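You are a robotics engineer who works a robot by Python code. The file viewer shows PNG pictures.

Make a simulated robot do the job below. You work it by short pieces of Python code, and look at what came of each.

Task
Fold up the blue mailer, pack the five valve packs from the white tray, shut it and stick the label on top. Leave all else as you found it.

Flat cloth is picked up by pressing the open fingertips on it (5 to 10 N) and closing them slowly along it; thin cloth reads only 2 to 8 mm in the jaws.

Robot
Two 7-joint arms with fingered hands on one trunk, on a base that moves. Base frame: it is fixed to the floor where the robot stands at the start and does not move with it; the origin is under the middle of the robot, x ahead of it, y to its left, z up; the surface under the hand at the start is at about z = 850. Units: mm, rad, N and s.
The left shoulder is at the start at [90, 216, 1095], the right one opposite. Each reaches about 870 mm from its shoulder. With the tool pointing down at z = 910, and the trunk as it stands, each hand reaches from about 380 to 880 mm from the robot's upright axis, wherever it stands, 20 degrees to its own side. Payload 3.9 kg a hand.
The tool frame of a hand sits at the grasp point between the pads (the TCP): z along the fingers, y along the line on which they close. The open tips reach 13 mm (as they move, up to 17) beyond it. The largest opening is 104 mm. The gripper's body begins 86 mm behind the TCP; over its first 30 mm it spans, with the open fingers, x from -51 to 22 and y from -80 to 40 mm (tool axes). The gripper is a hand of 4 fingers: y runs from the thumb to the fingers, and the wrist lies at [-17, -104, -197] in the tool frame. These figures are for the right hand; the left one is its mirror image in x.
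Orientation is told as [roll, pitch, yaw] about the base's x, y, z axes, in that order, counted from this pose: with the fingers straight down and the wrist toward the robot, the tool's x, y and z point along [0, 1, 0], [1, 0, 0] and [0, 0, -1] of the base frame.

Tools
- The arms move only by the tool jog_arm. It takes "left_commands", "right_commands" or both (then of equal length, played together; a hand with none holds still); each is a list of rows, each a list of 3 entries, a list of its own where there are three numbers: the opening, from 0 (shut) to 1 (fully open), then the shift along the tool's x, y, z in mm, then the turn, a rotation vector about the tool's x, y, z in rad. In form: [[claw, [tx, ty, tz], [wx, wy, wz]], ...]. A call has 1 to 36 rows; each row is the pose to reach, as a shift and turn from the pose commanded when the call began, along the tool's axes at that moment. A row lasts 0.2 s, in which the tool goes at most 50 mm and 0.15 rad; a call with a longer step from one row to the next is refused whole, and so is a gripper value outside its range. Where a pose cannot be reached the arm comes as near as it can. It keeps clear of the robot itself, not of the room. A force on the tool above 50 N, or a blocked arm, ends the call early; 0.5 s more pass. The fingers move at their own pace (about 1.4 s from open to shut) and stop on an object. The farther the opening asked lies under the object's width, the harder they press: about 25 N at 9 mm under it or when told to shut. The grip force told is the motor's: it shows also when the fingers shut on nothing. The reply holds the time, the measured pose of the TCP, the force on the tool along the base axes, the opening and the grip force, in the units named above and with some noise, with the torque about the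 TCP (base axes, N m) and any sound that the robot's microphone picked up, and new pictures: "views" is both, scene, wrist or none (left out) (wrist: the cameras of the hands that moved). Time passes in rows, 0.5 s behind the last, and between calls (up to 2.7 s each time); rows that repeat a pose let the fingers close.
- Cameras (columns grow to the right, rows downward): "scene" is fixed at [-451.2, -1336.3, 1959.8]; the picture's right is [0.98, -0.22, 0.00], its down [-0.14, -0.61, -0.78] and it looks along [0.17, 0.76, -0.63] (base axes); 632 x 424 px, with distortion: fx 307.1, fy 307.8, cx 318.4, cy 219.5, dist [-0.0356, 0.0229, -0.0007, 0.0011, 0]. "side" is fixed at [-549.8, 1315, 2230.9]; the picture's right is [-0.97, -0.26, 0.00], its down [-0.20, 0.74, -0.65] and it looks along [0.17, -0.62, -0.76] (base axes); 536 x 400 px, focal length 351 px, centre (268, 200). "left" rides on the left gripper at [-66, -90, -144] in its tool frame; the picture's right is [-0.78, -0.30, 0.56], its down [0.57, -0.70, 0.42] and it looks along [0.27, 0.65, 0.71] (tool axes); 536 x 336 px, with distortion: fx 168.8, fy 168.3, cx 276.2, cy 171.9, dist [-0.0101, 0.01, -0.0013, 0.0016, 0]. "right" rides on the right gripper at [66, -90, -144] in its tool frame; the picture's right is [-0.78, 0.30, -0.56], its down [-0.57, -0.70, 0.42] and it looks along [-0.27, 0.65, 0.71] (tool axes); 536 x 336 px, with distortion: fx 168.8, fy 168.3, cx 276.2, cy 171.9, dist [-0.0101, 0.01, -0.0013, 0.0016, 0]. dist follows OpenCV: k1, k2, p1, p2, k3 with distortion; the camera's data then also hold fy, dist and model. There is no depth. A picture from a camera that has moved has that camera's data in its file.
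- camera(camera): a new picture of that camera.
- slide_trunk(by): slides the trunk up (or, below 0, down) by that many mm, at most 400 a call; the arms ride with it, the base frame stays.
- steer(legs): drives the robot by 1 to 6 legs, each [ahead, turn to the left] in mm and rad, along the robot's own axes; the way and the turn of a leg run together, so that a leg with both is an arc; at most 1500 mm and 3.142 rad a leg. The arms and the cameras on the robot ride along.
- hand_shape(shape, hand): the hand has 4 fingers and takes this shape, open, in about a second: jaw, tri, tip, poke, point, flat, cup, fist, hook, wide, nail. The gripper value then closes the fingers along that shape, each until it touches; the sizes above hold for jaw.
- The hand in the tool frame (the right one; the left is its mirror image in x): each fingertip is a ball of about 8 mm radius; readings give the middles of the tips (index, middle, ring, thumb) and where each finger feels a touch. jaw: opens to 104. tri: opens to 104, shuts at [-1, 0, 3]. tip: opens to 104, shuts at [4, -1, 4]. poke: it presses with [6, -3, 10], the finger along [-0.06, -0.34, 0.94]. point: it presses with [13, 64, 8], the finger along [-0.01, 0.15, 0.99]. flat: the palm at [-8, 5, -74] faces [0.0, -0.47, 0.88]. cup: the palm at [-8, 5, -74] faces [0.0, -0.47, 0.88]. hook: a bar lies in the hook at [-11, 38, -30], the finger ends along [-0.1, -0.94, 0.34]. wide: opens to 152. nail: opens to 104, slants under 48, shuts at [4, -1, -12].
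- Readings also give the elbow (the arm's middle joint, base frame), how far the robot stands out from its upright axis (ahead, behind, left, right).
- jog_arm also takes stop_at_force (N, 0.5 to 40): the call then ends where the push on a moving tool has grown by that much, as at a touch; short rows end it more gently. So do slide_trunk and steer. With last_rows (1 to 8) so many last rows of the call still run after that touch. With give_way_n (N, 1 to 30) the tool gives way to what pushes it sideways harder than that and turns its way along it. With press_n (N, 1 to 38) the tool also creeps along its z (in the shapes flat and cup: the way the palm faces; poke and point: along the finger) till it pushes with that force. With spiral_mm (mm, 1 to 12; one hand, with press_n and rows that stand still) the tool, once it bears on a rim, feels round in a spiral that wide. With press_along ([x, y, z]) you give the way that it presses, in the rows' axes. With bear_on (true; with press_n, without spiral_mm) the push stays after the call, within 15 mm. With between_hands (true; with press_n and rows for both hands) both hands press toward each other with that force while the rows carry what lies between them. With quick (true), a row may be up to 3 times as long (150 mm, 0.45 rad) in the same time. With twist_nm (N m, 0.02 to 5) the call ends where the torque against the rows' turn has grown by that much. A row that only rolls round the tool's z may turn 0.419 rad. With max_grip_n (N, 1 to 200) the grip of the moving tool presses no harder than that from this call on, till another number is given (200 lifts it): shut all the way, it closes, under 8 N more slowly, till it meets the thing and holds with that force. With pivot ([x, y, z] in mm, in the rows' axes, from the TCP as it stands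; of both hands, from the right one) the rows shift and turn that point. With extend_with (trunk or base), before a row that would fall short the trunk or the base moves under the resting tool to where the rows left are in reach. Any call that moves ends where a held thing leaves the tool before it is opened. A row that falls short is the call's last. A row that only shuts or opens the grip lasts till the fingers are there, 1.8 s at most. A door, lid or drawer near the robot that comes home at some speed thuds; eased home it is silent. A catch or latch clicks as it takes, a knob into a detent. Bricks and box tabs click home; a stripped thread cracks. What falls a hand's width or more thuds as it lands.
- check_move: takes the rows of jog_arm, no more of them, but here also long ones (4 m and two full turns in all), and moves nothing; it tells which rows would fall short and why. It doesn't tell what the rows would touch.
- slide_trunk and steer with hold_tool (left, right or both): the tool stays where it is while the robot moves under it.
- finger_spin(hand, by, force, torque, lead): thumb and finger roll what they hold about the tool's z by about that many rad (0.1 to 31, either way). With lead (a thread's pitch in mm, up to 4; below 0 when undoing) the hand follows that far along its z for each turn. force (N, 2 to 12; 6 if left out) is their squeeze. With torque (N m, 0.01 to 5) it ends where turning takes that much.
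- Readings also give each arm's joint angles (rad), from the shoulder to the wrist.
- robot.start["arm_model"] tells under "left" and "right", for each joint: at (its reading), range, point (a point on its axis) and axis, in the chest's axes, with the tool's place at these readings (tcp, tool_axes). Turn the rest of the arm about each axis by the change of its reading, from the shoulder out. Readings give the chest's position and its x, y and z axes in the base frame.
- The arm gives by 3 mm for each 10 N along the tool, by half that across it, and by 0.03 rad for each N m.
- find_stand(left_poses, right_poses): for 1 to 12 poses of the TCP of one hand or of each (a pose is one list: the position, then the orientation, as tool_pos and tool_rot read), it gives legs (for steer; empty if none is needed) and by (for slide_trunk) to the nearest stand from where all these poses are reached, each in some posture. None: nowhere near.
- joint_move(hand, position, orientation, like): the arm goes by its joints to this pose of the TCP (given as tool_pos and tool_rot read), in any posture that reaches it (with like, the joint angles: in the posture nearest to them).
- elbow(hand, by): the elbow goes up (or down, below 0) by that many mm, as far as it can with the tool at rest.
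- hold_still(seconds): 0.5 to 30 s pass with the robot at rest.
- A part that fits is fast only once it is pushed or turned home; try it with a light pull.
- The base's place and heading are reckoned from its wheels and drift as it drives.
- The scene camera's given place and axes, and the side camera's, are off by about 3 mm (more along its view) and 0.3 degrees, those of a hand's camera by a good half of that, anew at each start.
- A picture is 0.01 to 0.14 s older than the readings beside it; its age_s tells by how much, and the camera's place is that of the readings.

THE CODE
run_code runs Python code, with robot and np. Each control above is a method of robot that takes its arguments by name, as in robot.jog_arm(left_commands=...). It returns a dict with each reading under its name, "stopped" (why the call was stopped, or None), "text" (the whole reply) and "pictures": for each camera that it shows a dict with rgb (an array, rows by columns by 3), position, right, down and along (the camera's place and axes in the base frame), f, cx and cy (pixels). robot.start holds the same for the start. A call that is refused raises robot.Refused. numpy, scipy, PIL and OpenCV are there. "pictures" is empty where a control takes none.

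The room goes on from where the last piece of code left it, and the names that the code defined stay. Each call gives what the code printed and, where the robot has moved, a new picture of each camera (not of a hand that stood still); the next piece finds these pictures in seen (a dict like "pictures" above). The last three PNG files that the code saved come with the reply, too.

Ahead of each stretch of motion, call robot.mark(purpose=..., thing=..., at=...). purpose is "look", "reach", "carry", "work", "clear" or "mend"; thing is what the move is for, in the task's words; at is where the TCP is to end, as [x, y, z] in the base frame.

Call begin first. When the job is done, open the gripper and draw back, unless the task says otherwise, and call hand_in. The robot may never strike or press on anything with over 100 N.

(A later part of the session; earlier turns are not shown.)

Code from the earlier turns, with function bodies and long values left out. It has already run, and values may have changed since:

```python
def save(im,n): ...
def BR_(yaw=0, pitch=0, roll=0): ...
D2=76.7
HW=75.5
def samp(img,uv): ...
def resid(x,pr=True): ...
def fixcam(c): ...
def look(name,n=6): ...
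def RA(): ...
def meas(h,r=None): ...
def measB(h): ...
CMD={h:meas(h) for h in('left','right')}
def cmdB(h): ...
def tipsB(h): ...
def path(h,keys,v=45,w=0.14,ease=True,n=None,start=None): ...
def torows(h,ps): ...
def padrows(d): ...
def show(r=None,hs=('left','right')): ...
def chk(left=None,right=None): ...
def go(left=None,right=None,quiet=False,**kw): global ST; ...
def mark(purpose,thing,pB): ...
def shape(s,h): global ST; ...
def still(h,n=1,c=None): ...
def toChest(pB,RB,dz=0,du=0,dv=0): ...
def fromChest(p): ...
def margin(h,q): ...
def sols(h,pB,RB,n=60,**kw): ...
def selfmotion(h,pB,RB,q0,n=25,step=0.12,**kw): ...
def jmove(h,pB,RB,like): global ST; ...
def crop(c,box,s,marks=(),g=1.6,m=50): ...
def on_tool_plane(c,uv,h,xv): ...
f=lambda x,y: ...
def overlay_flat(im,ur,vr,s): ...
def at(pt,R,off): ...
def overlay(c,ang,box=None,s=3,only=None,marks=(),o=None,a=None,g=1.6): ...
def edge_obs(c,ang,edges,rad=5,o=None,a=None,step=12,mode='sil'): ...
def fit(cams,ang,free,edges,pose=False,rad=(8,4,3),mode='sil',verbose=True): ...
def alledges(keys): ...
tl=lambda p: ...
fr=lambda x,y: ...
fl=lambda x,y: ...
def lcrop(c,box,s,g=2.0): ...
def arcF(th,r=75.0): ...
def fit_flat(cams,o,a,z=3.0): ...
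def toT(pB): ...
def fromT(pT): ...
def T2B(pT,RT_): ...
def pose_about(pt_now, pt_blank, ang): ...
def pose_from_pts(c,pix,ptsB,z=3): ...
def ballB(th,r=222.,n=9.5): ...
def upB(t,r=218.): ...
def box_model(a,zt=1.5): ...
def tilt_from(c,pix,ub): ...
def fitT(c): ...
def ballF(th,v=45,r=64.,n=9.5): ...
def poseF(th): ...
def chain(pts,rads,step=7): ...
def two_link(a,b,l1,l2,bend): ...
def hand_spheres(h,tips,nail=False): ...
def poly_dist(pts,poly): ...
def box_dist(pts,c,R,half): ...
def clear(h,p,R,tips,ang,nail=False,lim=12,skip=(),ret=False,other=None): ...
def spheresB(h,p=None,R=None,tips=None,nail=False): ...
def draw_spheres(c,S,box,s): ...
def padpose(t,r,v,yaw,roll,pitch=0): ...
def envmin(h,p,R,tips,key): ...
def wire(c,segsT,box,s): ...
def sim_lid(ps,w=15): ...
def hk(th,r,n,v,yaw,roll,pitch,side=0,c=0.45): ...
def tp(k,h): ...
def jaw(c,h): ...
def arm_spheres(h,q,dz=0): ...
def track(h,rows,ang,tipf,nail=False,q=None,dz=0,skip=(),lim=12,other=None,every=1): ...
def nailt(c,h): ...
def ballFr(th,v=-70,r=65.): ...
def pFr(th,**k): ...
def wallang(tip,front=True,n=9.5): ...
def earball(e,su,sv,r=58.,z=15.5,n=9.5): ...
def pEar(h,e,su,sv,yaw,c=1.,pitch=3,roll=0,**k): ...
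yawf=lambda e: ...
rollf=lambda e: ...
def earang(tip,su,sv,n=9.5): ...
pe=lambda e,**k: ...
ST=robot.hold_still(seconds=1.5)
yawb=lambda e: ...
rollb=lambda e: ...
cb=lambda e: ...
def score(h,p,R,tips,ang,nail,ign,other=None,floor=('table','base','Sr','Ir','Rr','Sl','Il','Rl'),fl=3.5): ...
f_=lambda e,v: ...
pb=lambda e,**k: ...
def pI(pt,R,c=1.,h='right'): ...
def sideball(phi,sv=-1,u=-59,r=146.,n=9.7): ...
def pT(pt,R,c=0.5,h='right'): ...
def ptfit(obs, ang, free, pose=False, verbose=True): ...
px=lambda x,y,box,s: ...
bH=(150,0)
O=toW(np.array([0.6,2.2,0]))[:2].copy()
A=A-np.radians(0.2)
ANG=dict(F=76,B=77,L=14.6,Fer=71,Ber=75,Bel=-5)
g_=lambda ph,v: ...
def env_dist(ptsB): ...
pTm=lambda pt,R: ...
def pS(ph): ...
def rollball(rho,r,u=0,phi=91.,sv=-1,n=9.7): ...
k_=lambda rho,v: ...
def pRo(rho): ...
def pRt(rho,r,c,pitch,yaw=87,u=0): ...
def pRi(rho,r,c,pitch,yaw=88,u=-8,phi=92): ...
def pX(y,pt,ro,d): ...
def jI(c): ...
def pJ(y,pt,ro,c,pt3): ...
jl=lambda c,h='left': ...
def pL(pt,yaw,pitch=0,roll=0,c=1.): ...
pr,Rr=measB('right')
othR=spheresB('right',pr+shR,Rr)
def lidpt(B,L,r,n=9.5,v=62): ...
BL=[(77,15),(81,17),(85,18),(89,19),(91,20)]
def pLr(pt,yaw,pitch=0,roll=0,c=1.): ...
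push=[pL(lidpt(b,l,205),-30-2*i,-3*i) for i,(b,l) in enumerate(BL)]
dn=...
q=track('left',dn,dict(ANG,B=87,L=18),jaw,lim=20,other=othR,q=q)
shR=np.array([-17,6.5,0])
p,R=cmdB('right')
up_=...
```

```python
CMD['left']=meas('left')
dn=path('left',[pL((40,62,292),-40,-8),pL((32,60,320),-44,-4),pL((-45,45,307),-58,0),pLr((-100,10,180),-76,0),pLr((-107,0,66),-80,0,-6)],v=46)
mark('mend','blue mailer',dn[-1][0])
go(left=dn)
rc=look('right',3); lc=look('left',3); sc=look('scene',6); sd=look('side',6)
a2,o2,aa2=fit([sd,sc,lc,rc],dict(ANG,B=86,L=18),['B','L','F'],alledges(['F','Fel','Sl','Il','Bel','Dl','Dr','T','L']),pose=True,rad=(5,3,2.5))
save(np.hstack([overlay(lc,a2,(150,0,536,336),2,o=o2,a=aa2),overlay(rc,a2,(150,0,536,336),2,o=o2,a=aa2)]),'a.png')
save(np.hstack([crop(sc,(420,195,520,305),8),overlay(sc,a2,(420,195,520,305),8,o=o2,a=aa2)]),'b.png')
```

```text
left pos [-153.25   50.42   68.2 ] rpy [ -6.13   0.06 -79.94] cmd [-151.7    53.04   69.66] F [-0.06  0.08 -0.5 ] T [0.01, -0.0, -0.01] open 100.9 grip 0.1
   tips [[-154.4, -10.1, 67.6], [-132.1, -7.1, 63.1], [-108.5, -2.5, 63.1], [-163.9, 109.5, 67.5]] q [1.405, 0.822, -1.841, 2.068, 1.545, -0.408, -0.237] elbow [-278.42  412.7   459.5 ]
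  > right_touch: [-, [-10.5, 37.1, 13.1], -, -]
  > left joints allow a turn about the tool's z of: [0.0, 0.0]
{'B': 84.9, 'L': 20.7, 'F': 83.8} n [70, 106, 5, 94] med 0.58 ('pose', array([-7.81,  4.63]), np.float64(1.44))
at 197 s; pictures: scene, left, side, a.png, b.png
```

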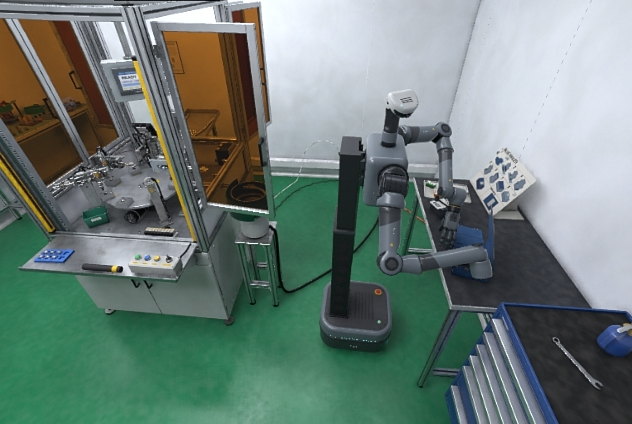

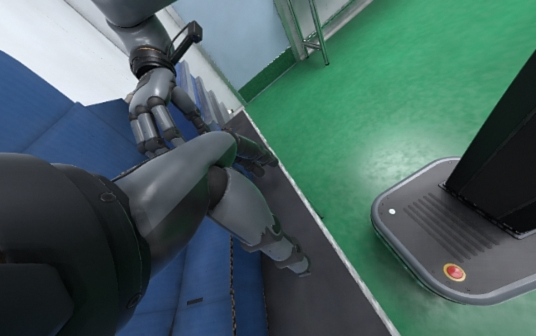

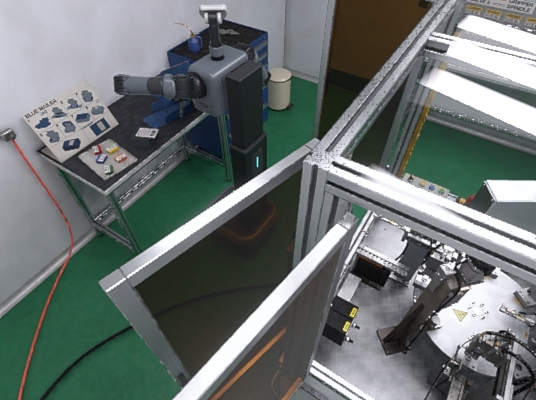

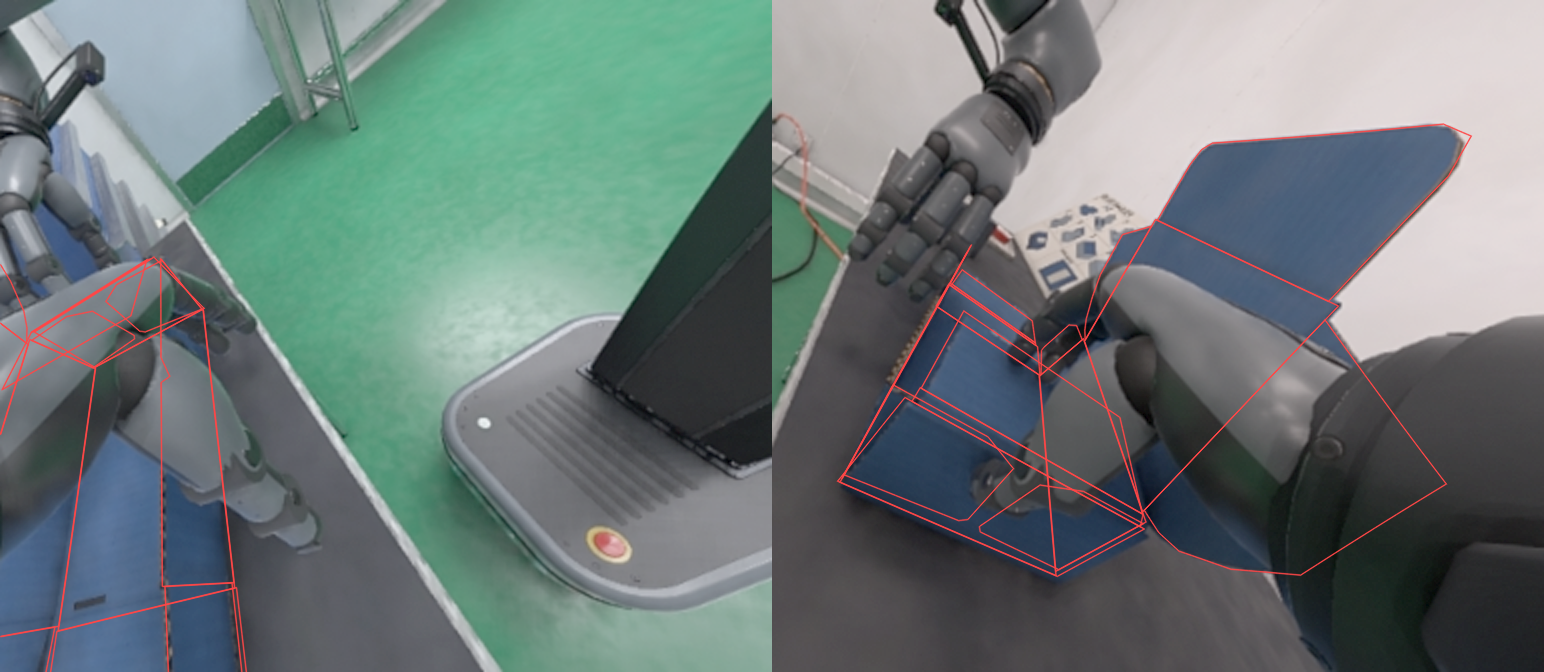

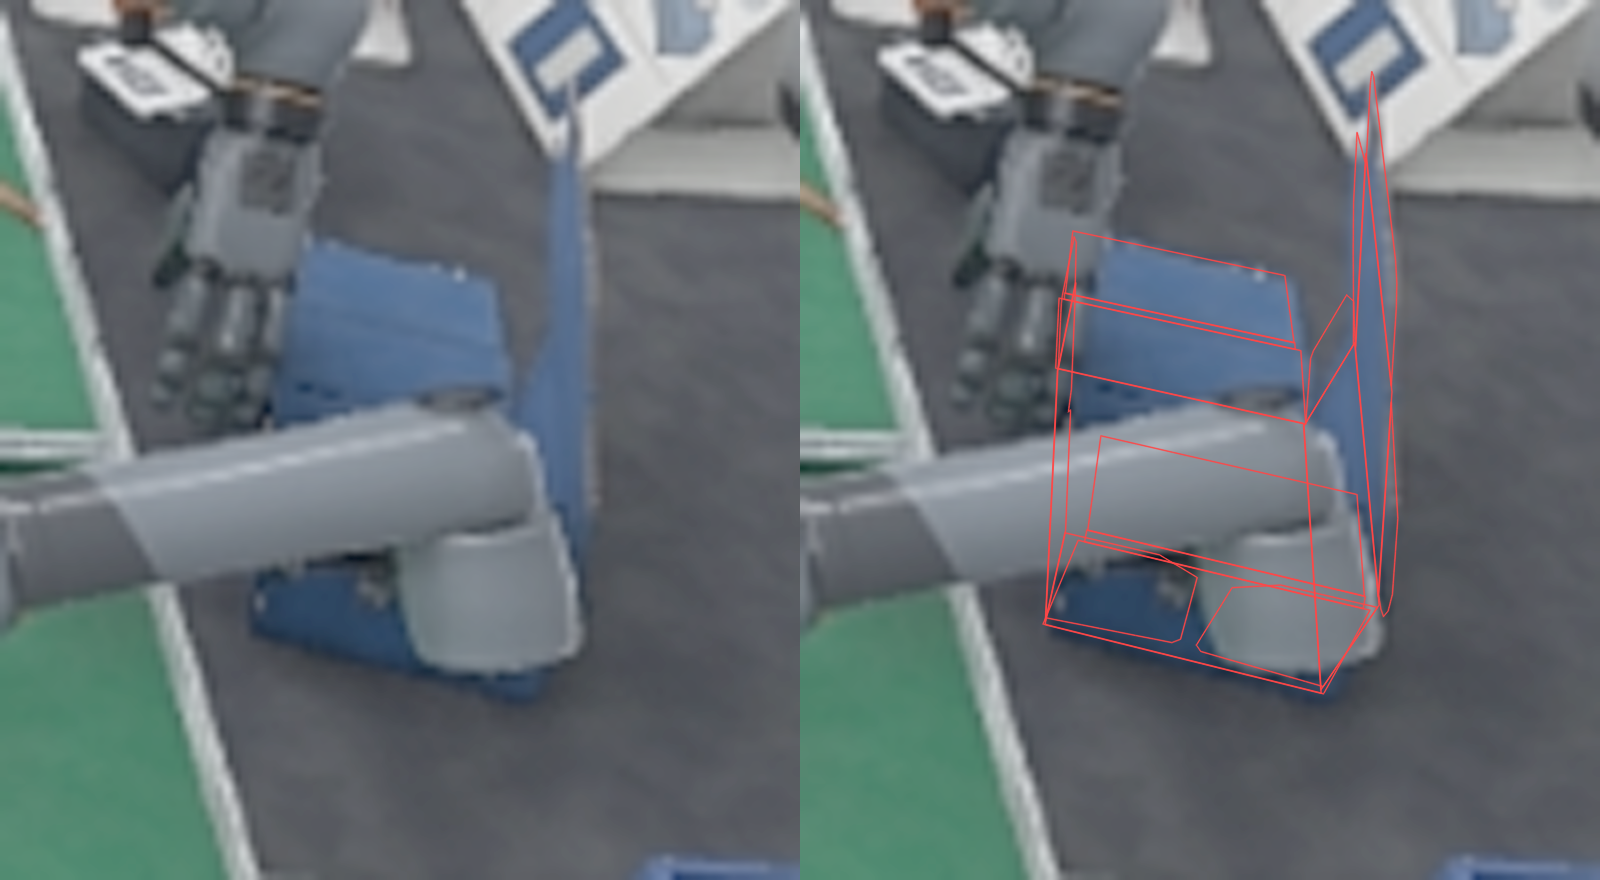

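```python
bS=(420,195)
obs=[(rc,(-78,-121.5,0),0,px(843-772,484,bH,2)),(rc,(78,-121.5,0),0,px(1061-772,581,bH,2)),(sc,'Il',2,px(493,283,bS,8)),(sc,(-78,-121.5,0),0,px(252,631,bS,8)),(sc,(78,-121.5,0),0,px(533,703,bS,8))]
a3,o3,aa3=ptfit(obs,ANG,[],pose=True)
a2,o2,aa2=fit([sd,sc],dict(ANG,B=88,L=17),[],alledges(['Sl','Il']),pose=True,rad=(3,2))
O_,A_=O.copy(),A; O,A=o3.copy(),aa3
a2,_,_=fit([sd,sc,lc,rc],dict(ANG,B=88,L=17),['B','L','F'],alledges(['F','Fel','Bel','Dl','Dr','T','L']),pose=False,rad=(5,3,2.5))
save(np.hstack([overlay(lc,a2,(150,0,536,336),2),overlay(rc,a2,(150,0,536,336),2)]),'a.png')
save(np.hstack([crop(sc,(420,195,520,305),8),overlay(sc,a2,(420,195,520,305),8)]),'b.png'); show()
```

```text
{} [-2.43  5.65  0.81] res [ 0.2  0.5 -0.4 -0.   0.5 -0.7 -0.4 -0.5 -0.4 -0.5]
{} n [24, 17] med 0.22 ('pose', array([-3.18,  4.51]), np.float64(1.35))
{'B': 91.2, 'L': 13.3, 'F': 80.1} n [47, 103, 8, 58] med 0.78 
left pos [-150.16   46.9    68.2 ] rpy [ -6.13   0.06 -80.75] cmd [-148.58   49.51   69.66] F [-0.05  0.08 -0.5 ] T [0.01, -0.0, -0.01] open 100.9 grip 0.1
   tips [[-152.2, -13.6, 67.6], [-129.8, -10.9, 63.1], [-106.1, -6.6, 63.1], [-160.0, 106.1, 67.5]] q [1.405, 0.822, -1.841, 2.068, 1.545, -0.408, -0.237] elbow [-270.17  410.93  459.5 ]
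right pos [ -28.41 -105.34   86.1 ] rpy [  0.4  -24.75  87.12] cmd [ -31.82 -104.57   86.7 ] F [ 0.5  -0.39  0.6 ] T [0.02, -0.01, -0.02] open 58.5 grip 0.0
   tips [[-36.3, -69.7, 98.1], [-15.7, -70.6, 97.2], [6.2, -73.0, 100.1], [-30.3, -139.3, 67.9]] q [-0.082, 0.677, -0.005, 1.918, 1.653, -1.248, -1.15] elbow [-358.4  -380.69  227.3 ]
  > right_touch: [-, [-10.5, 37.1, 13.1], -, -]
  > left joints allow a turn about the tool's z of: [0.0, 0.0]
at 197 s; pictures: a.png, b.png
```

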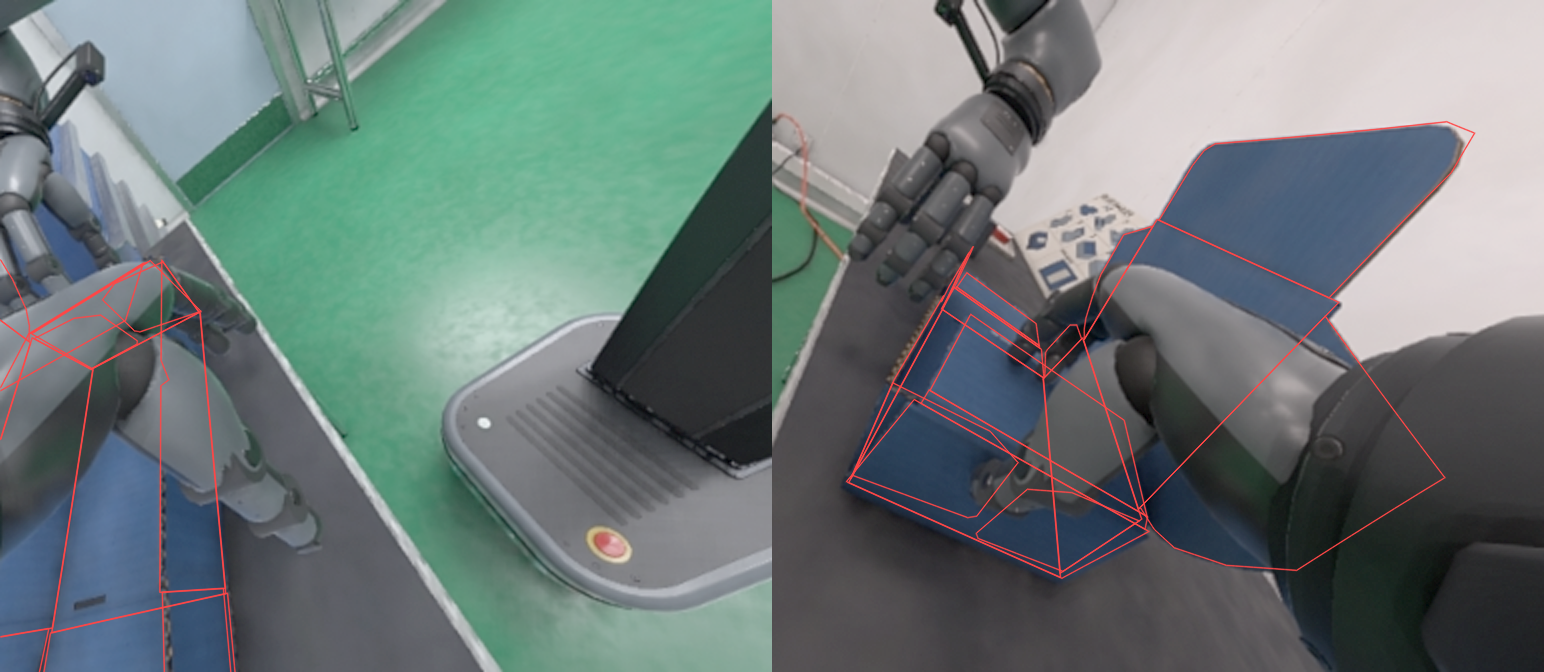

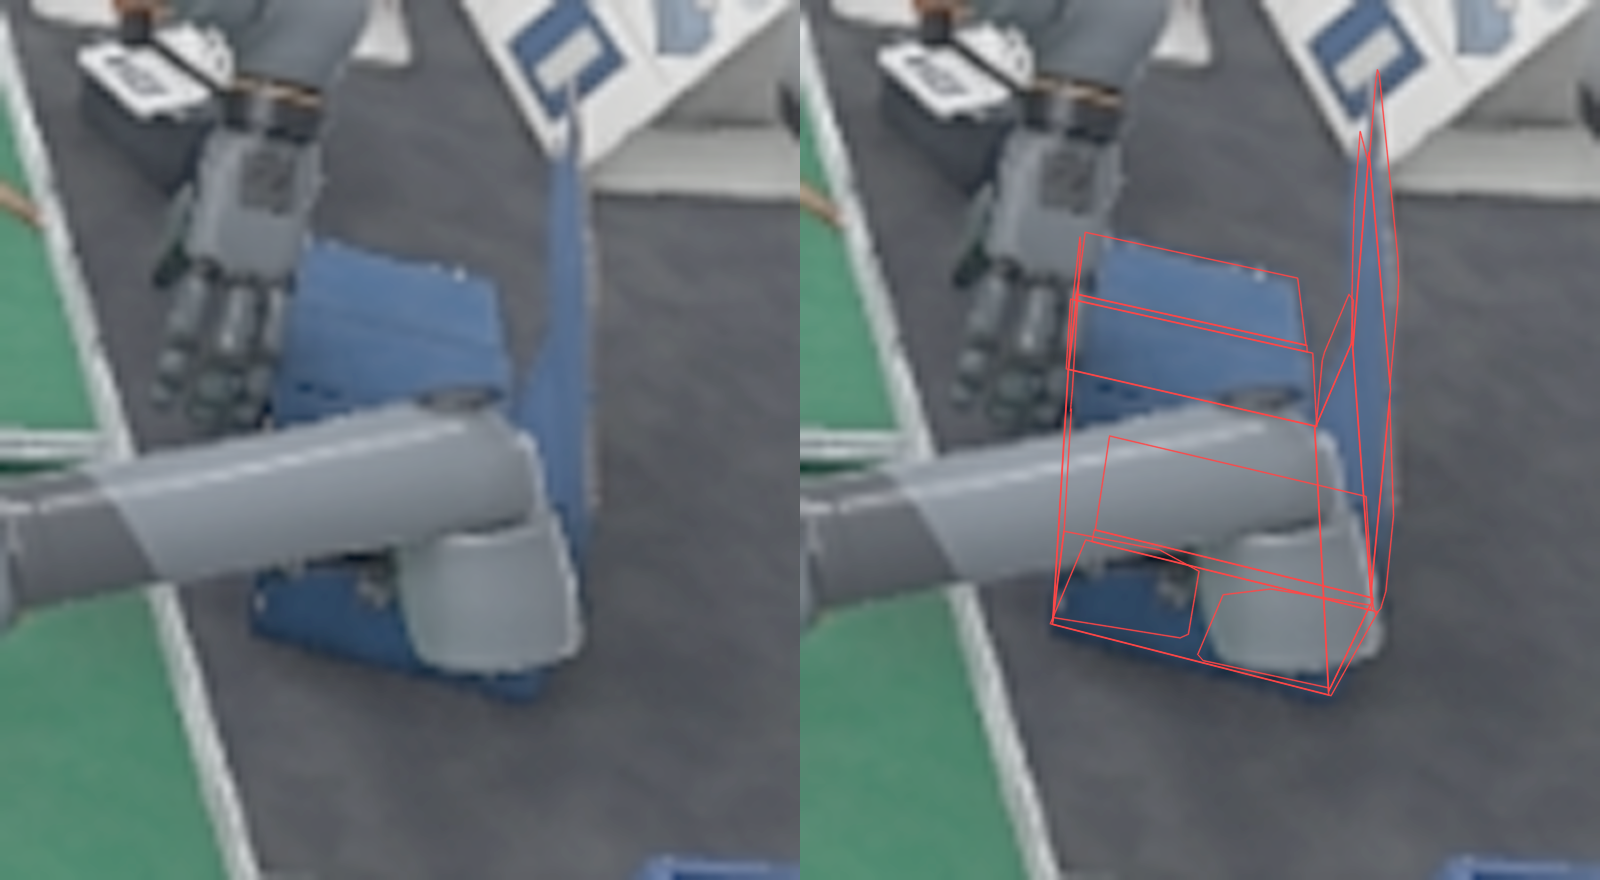

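```python
ANG.update(F=81,B=89,L=15.5,Sr=85)
p,R=cmdB('left'); mark('mend','blue mailer',p+[18,0,0])
go(left=[(p+[d,0,0],R,1) for d in (6,13,18)])
rc=look('right',3); lc=look('left',3)
a_=dict(ANG,F=88)
save(np.hstack([overlay(rc,a_,(170,100,330,300),4),crop(rc,(170,100,330,300),4)]),'a.png')
save(np.hstack([overlay(lc,a_,(150,200,300,336),4),crop(lc,(150,200,300,336),4)]),'b.png')
spec=[(95,0),(105,0),(116,0),(128,0),(140,0),(152,0),(164,0),(174,0)]
def pRoll(rho,r=46,zt=None,u=-30,sv=-1,h='right',sq=0):
    f=rollball(rho,r,u=u,phi=90,sv=sv); zt=np.interp(rho,[90,120,150,178],[68,58,44,33]) if zt is None else zt
    t=np.array([u,sv*131.0,zt]); d=f-t; sep=np.hypot(d[1],d[2]); c=np.clip((sep-17-sq)/102,0,1); R=BR_(-sv*90,-np.degrees(np.arctan2(d[2],abs(d[1]))))
    return (at((f+t)/2,R,np.array([0,0,3.5])),R,c)
for rho,_ in spec:
    p,R,c=pRoll(rho); print(rho,p.round(0),round(c,2),rollball(rho,46,phi=90).round(0),clear('right',p,R,jaw(c,'right'),dict(ANG,F=88,Sr=90,Rr=rho*0.55,Ir=rho*0.45),lim=10,other=spheresB('left')))
```

```text
left pos [-132.65   48.48   69.4 ] rpy [ -6.02   0.   -80.87] cmd [-130.58   49.51   69.66] F [-0.39 -0.14  0.2 ] T [-0.01, -0.01, -0.03] open 100.9 grip 0.1
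   tips [[-134.8, -12.0, 68.8], [-112.4, -9.3, 64.3], [-88.9, -3.5, 65.9], [-142.4, 107.7, 68.6]] q [1.395, 0.803, -1.796, 2.007, 1.648, -0.445, -0.335] elbow [-267.92  406.78  454.1 ]
  > left_touch: [-, -, [41.0, 60.0, 0.6], -]
  > right_touch: [-, [-11.0, 36.5, 13.0], -, -]
  > left joints allow a turn about the tool's z of: [2.967, 0.0]
95 [ -30. -101.   80.] 0.48 [  0. -68.  88.] middle_tip/Ir:0 index_tip/Ir:0 thumb_tip/Sr:2 thumb_tip/Fer:3 ring_tip/Ir:4 thumb_tip/Rr:6
105 [ -30. -100.   75.] 0.48 [  0. -68.  79.] middle_tip/Ir:0 index_tip/Ir:0 thumb_tip/Sr:2 thumb_tip/Fer:3 ring_tip/Ir:4 thumb_tip/Rr:7
116 [ -30. -100.   68.] 0.45 [  0. -68.  70.] middle_tip/Ir:0 index_tip/Ir:0 thumb_tip/Sr:2 thumb_tip/Fer:3 ring_tip/Ir:3 thumb_tip/Rr:8
128 [ -30. -102.   61.] 0.42 [  0. -71.  60.] index_tip/Ir:0 middle_tip/Ir:0 thumb_tip/Sr:2 thumb_tip/Fer:3 ring_tip/Ir:3 thumb/Sr:10
140 [ -30. -104.   53.] 0.37 [  0. -76.  51.] index_tip/Ir:0 middle_tip/Ir:0 thumb_tip/Sr:2 ring_tip/Ir:3 thumb_tip/Fer:3 thumb/Sr:9
152 [ -30. -107.   47.] 0.3 [  0. -83.  43.] index_tip/Ir:-0 middle_tip/Ir:0 thumb_tip/Sr:2 ring_tip/Ir:2 thumb_tip/Fer:2 thumb/Sr:9
164 [ -30. -111.   41.] 0.23 [  0. -91.  37.] index_tip/Ir:-0 middle_tip/Ir:-0 ring_tip/Ir:1 thumb_tip/Sr:2 thumb_tip/Fer:2 thumb/Sr:10
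174 [ -30. -115.   37.] 0.15 [  0. -99.  33.] index_tip/Ir:-0 middle_tip/Ir:-0 ring_tip/Ir:0 thumb_tip/Sr:2 thumb_tip/Fer:2
at 198 s; pictures: scene, left, side, a.png, b.png
```

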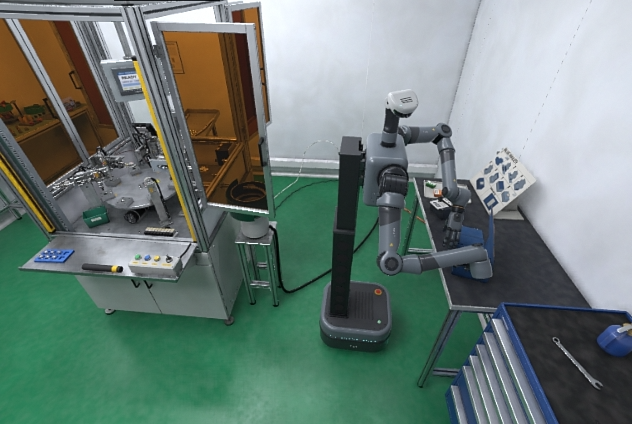

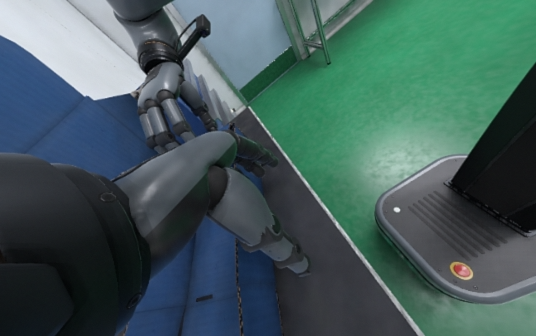

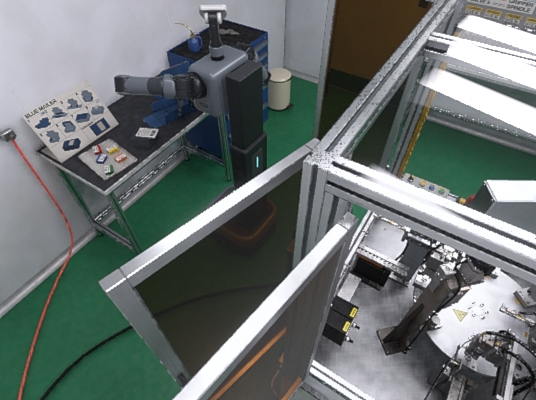

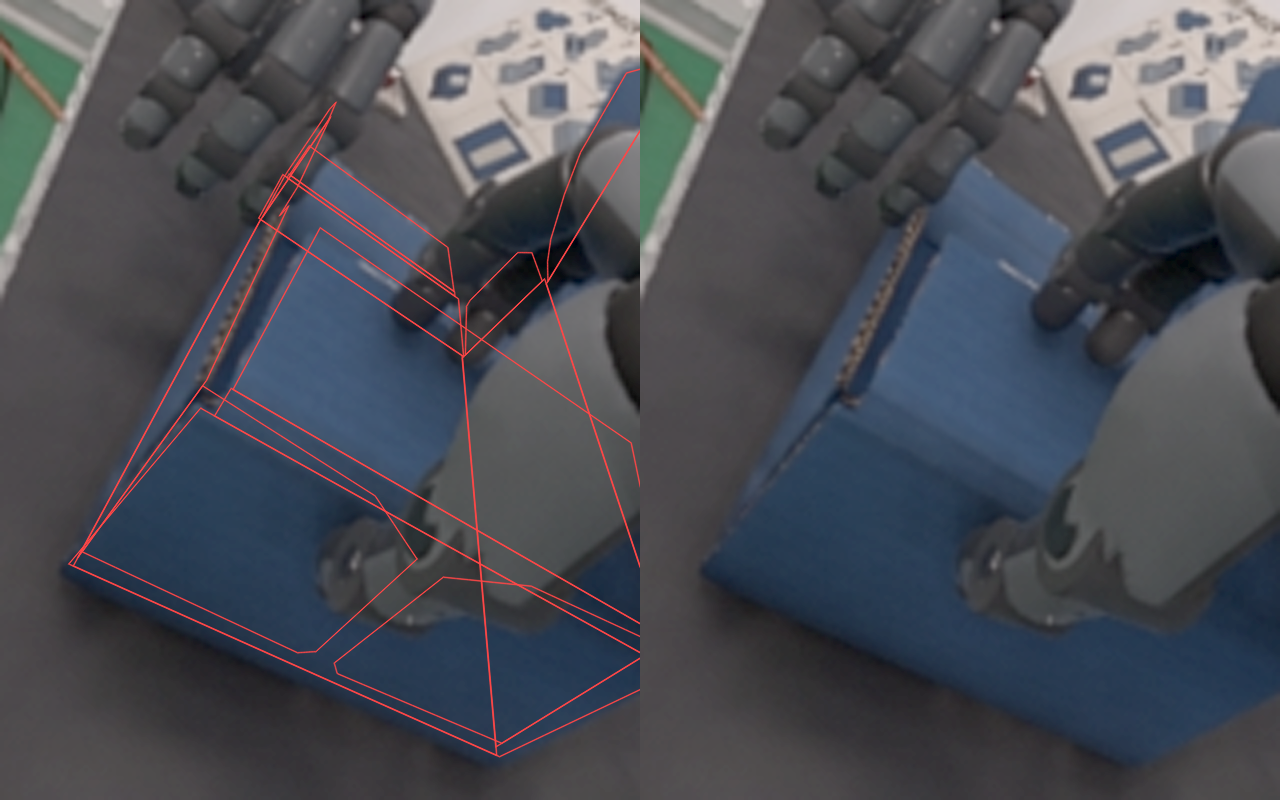

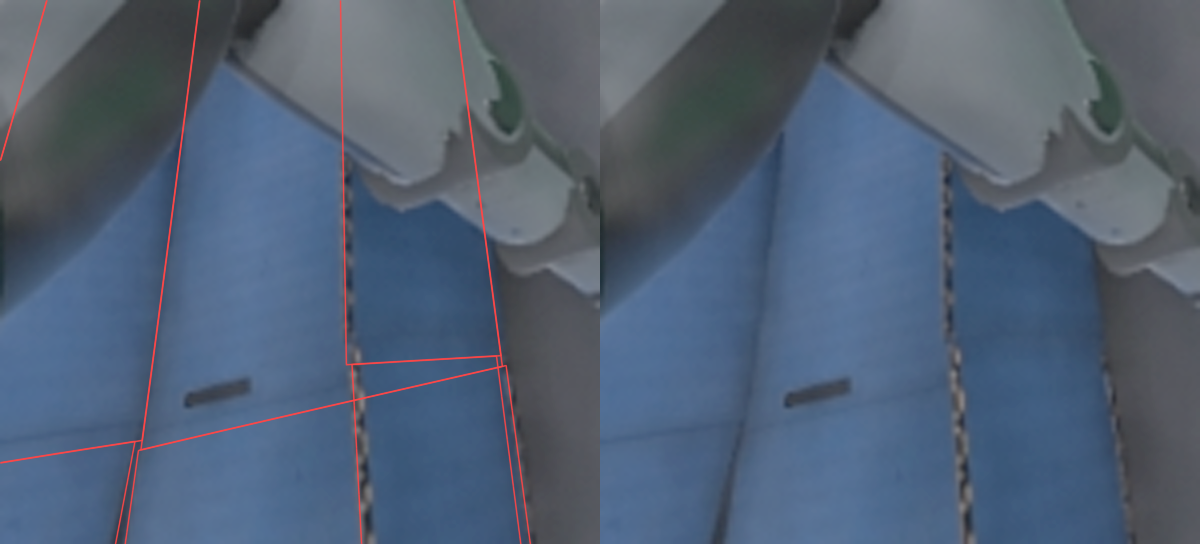

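```python
ANG.update(F=87)
off=cmdB('right')[0]-measB('right')[0]; print(off)
def po(x,d=(0,0,0)): return (x[0]+off+np.array(d,float),x[1],x[2])
rows=[po(pRoll(r),(0,dv,0)) for r,dv in ((90,-4),(98,-3),(107,-2),(116,-2),(126,-2),(136,-2))]
mark('work','blue mailer',pRoll(174)[0])
go(right=rows,stop_at_force=10,max_grip_n=12)
rc=look('right',3); lc=look('left',3); sc=look('scene',4)
a_=dict(ANG,Sr=89,Rr=70,Ir=62)
save(np.hstack([overlay(rc,a_,(170,100,330,300),4),crop(rc,(170,100,330,300),4)]),'a.png')
```

```text
[-3.41  0.77  0.3 ]
right pos [ -31.56 -103.1    56.3 ] rpy [ 0.06 -3.32 90.1 ] cmd [ -33.41 -104.21   55.95] F [0.29 1.38 1.  ] T [0.1, -0.04, 0.0] open 40.3 grip 0.2
   tips [[-40.7, -74.9, 53.8], [-21.1, -75.0, 54.5], [0.6, -75.4, 56.7], [-31.3, -132.1, 51.3]] q [0.037, 0.773, -0.246, 1.976, 1.309, -1.269, -0.902] elbow [-323.75 -392.98  249.6 ]
  > left_touch: [-, -, [41.4, 62.9, -11.5], -]
  > right_touch: [-, [-8.3, 26.5, 13.4], -, -]
  > right joints allow a turn about the tool's z of: [2.443, -2.793]
at 200 s; pictures: scene, right, side, a.png
```

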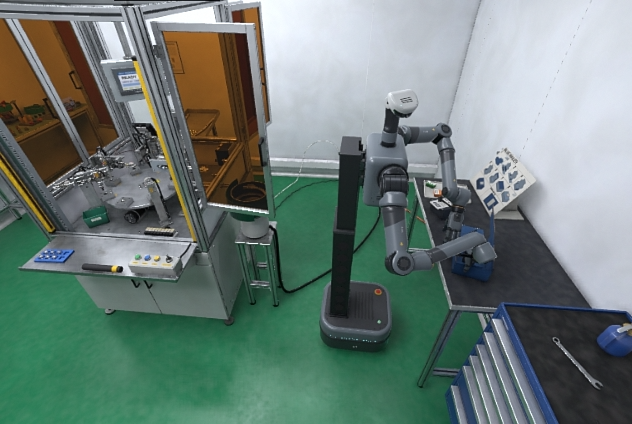

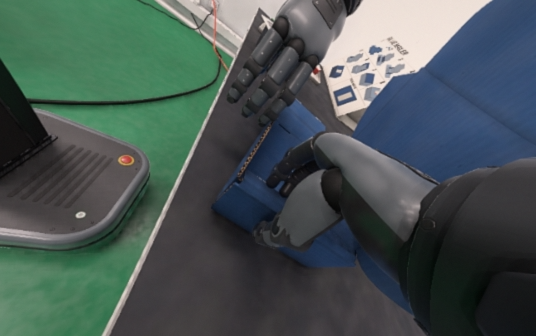

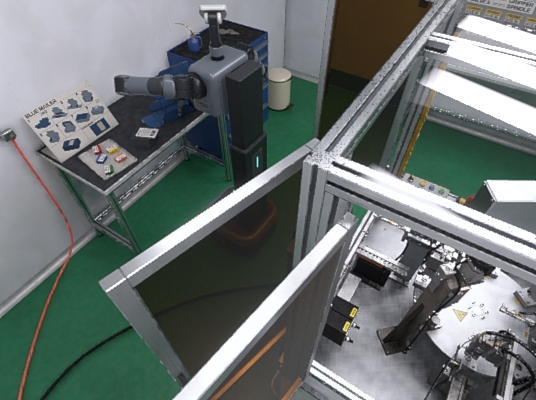

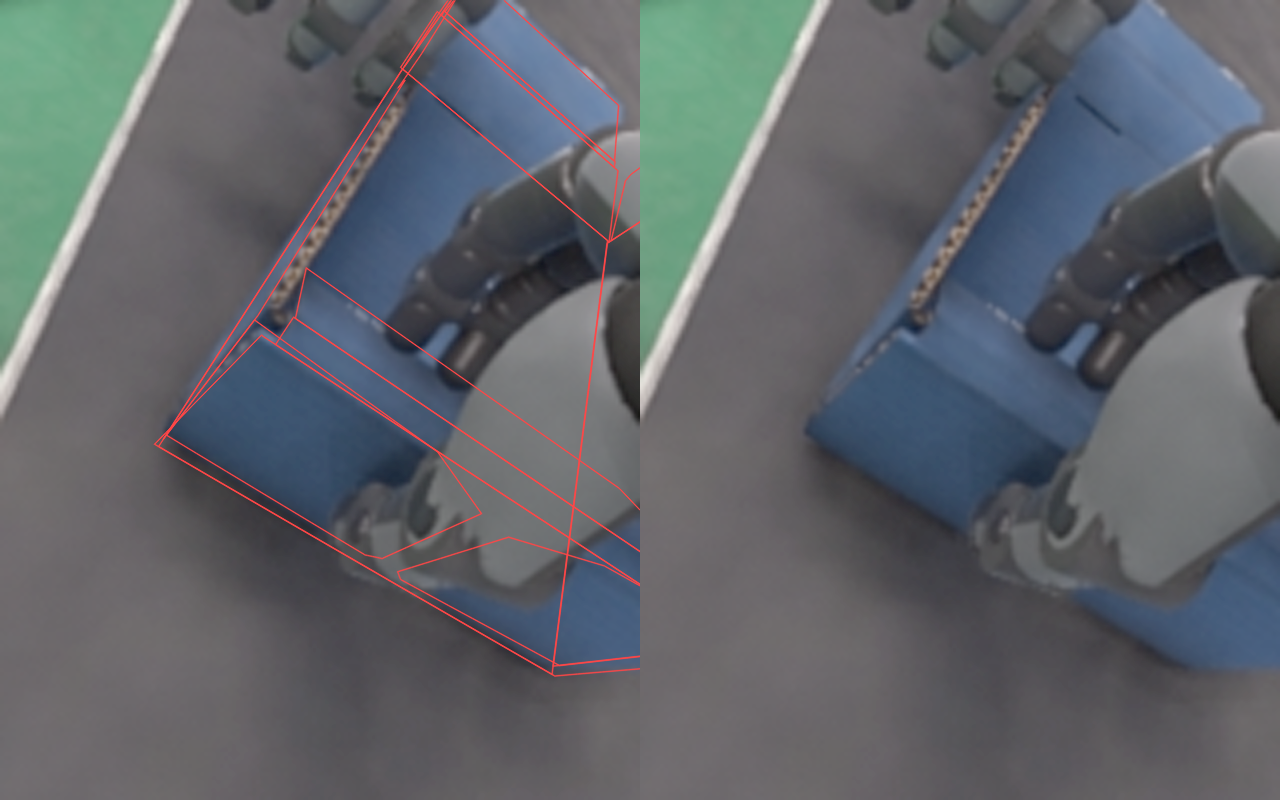

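```python
rows=[po(pRoll(r,r=46),(0,dv,0)) for r,dv in ((146,-1),(155,0),(164,1),(172,2))]
p,R,c=rows[-1]; R=BR_(90,0)
rows+=[(np.array([p[0],-113.,38]),R,0.1),(np.array([p[0],-113.,38]),R,0.0),(np.array([p[0],-113.,38]),R,0.0)]
go(right=rows,stop_at_force=10,max_grip_n=15)
rc=look('right',3); lc=look('left',3); sc=look('scene',4)
a_=dict(ANG,F=90,Sr=90,Rr=90,Ir=90)
save(np.hstack([overlay(rc,a_,(170,100,330,300),4),crop(rc,(170,100,330,300),4)]),'a.png')
save(np.hstack([overlay(lc,a_,(100,60,280,240),4),crop(lc,(100,60,280,240),4)]),'b.png')
```

```text
right pos [ -31.16 -114.45   39.7 ] rpy [-0.17  0.   90.1 ] cmd [ -33.41 -113.     38.  ] F [0.78 0.27 1.2 ] T [0.02, -0.02, -0.02] open 13.5 grip 15.0
   tips [[-39.5, -101.9, 36.8], [-19.9, -101.0, 36.1], [-0.4, -97.7, 39.5], [-30.8, -122.6, 38.4]] q [0.037, 0.782, -0.286, 1.958, 1.253, -1.26, -0.899] elbow [-323.06 -392.4   246.3 ]
  > left_mean force: [0.03, 0.11, 0.0]
  > left_touch: [-, -, [41.0, 61.8, -13.0], -]
  > right_mean force: [-0.29, -0.34, 0.01]
  > right_touch: [[7.9, 8.1, 3.0], [-10.4, 6.5, 2.3], -, [0.2, -1.5, 0.7]]
  > right joints allow a turn about the tool's z of: [2.269, -2.967]
at 203 s; pictures: scene, right, side, a.png, b.png
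```

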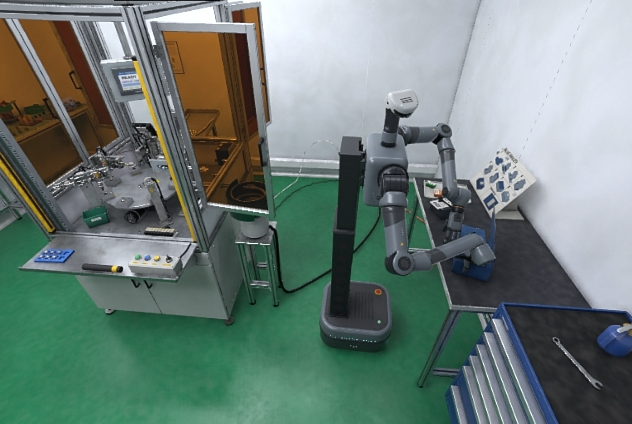

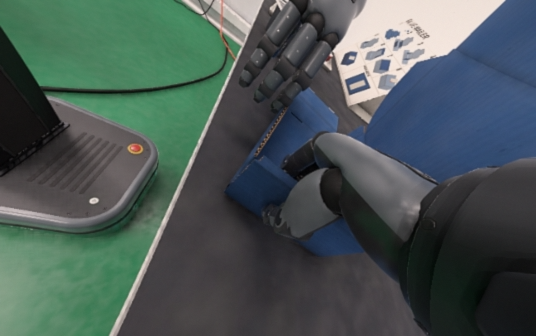

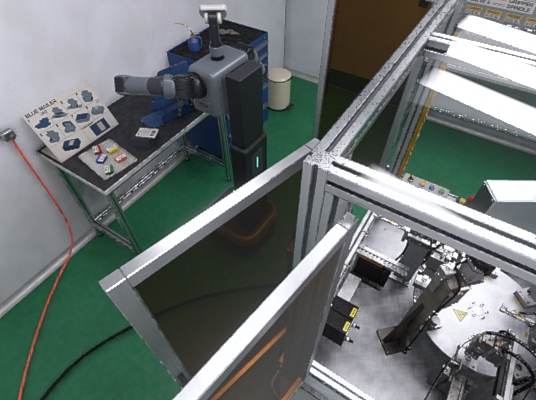

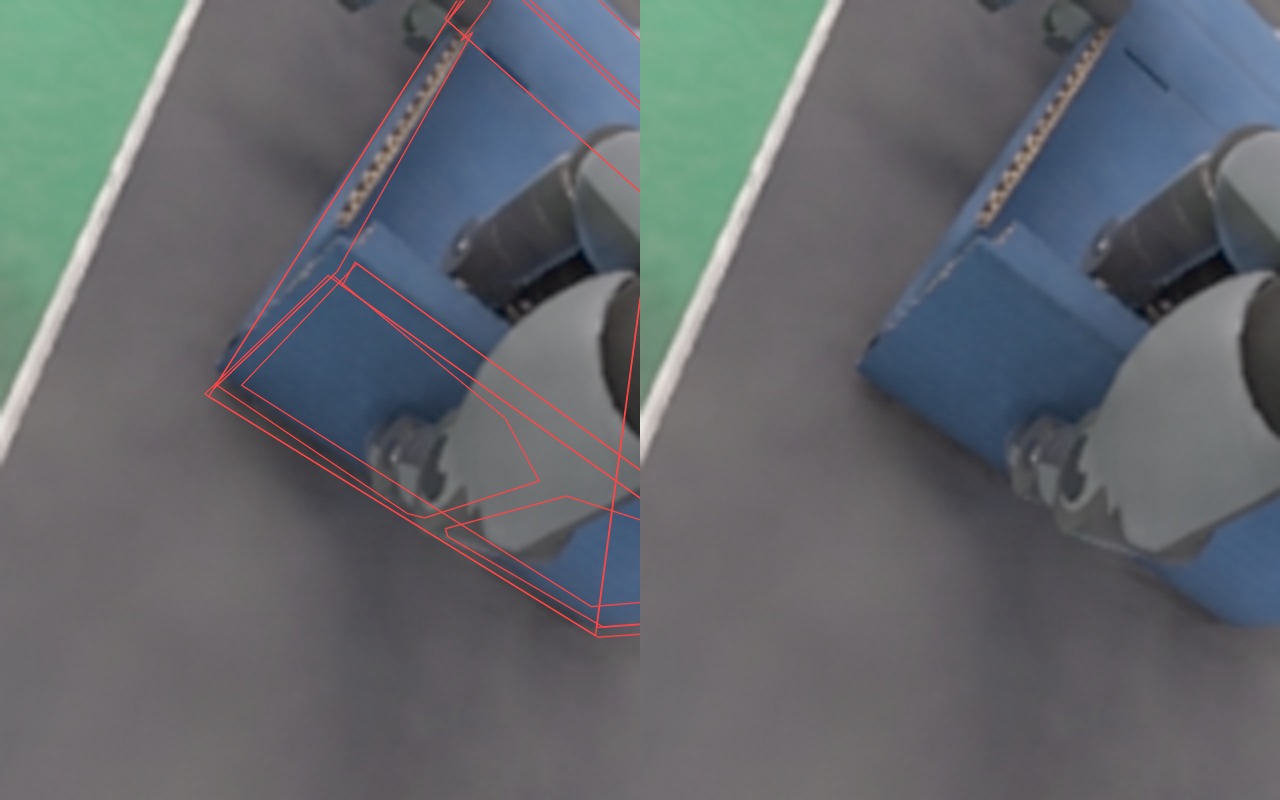

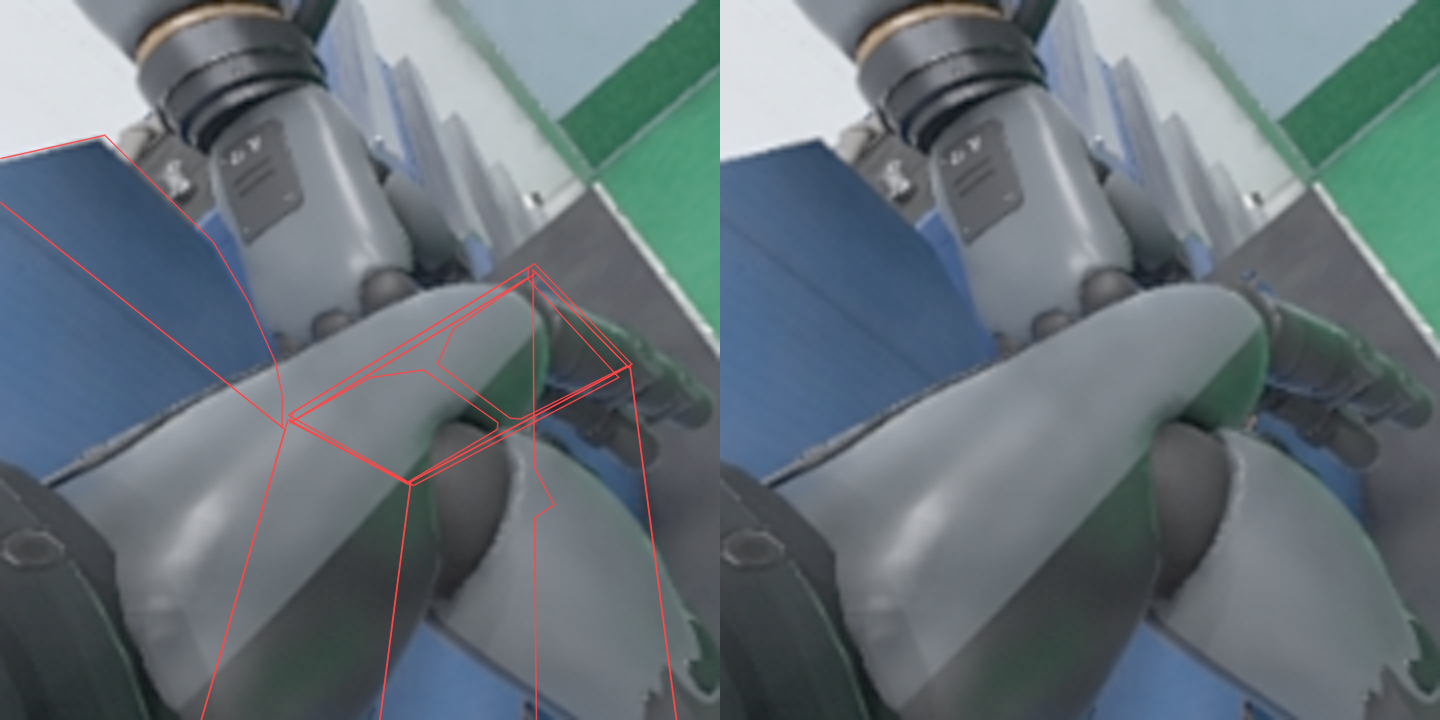

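```python
print(ST['text'][-600:]); print(ST.keys())
mark('work','blue mailer',cmdB('right')[0]-[0,0,3])
go(right=still('right',4),press_n=12,max_grip_n=25)
print(ST['text'][-400:])
rc=look('right',3); sc=look('scene',6); sd=look('side',6)
save(crop(rc,(170,100,330,300),5),'a.png')
```

```text
9], [-11.3, 13.4, 3.6], [-30.8, 16.7, 0.3], [-0.3, -8.2, 1.3]]
right_touch: [[7.9, 8.1, 3.0], [-10.4, 6.5, 2.3], -, [0.2, -1.5, 0.7]]
right_joint angles: [0.037, 0.782, -0.286, 1.958, 1.253, -1.26, -0.899]
right_elbow: [25.1, -602.3, 1096.3]
right joints allow a turn about the tool's z of: [2.269, -2.967]
trunk travel left (down, up): [-758.0, 182.0]
robot x, y, heading: [59.3, -168.5, -0.34]
stands out: [513.0, 241.0, 416.0, 500.0]
chest position: [63.7, -168.8, 1306.0]
chest axes: [[0.9431, -0.3326, -0.0002], [0.3326, 0.9431, 0.0], [0.0002, -0.0001, 1.0]]
stops so far: 2, the hardest at 52 N
dict_keys(['stopped', 'text', 'clock', 'left_tool_pos', 'left_tool_rot', 'left_force', 'left_mean force', 'left_torque', 'left_opening', 'left_finger_force', 'left_shape', 'left_fingertips', 'left_touch', 'left_joint angles', 'left_elbow', 'right_tool_pos', 'right_tool_rot', 'right_force', 'right_mean force', 'right_torque', 'right_opening', 'right_finger_force', 'right_shape', 'right_fingertips', 'right_touch', 'right_joint angles', 'right_elbow', "right joints allow a turn about the tool's z of", 'trunk travel left (down, up)', 'robot x, y, heading', 'stands out', 'chest position', 'chest axes', 'stops so far', 'pictures'])
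right pos [ -31.61 -115.22   36.3 ] rpy [-0.17 -0.34 90.1 ] cmd [ -31.61 -115.22   36.3 ] F [-2.01 -1.32 13.  ] T [0.04, -0.01, -0.03] open 11.8 grip 25.0
   tips [[-39.8, -103.3, 33.2], [-21.0, -103.4, 33.9], [-0.7, -102.3, 36.6], [-31.5, -122.4, 35.6]] q [0.037, 0.777, -0.29, 1.946, 1.253, -1.251, -0.908] elbow [-323.96 -390.12  247.4 ]
  > left_mean force: [-0.21, 0.23, -0.25]
  > right_mean force: [-1.83, -0.96, 8.22]
  > right_touch: [[8.9, 8.2, 3.0], [-11.6, 6.7, 2.9], [-29.3, 5.6, -0.6], [0.0, -2.2, 1.1]]
  > right joints allow a turn about the tool's z of: [2.269, -2.967]
]
right_elbow: [25.6, -599.9, 1097.4]
right joints allow a turn about the tool's z of: [2.269, -2.967]
trunk travel left (down, up): [-758.0, 182.0]
robot x, y, heading: [59.3, -168.5, -0.342]
stands out: [512.0, 241.0, 416.0, 499.0]
chest position: [62.0, -167.8, 1306.1]
chest axes: [[0.9429, -0.3331, 0.0012], [0.3331, 0.9429, -0.0001], [-0.0011, 0.0005, 1.0]]
stops so far: 2, the hardest at 52 N
at 204 s; pictures: scene, right, side, a.png
```

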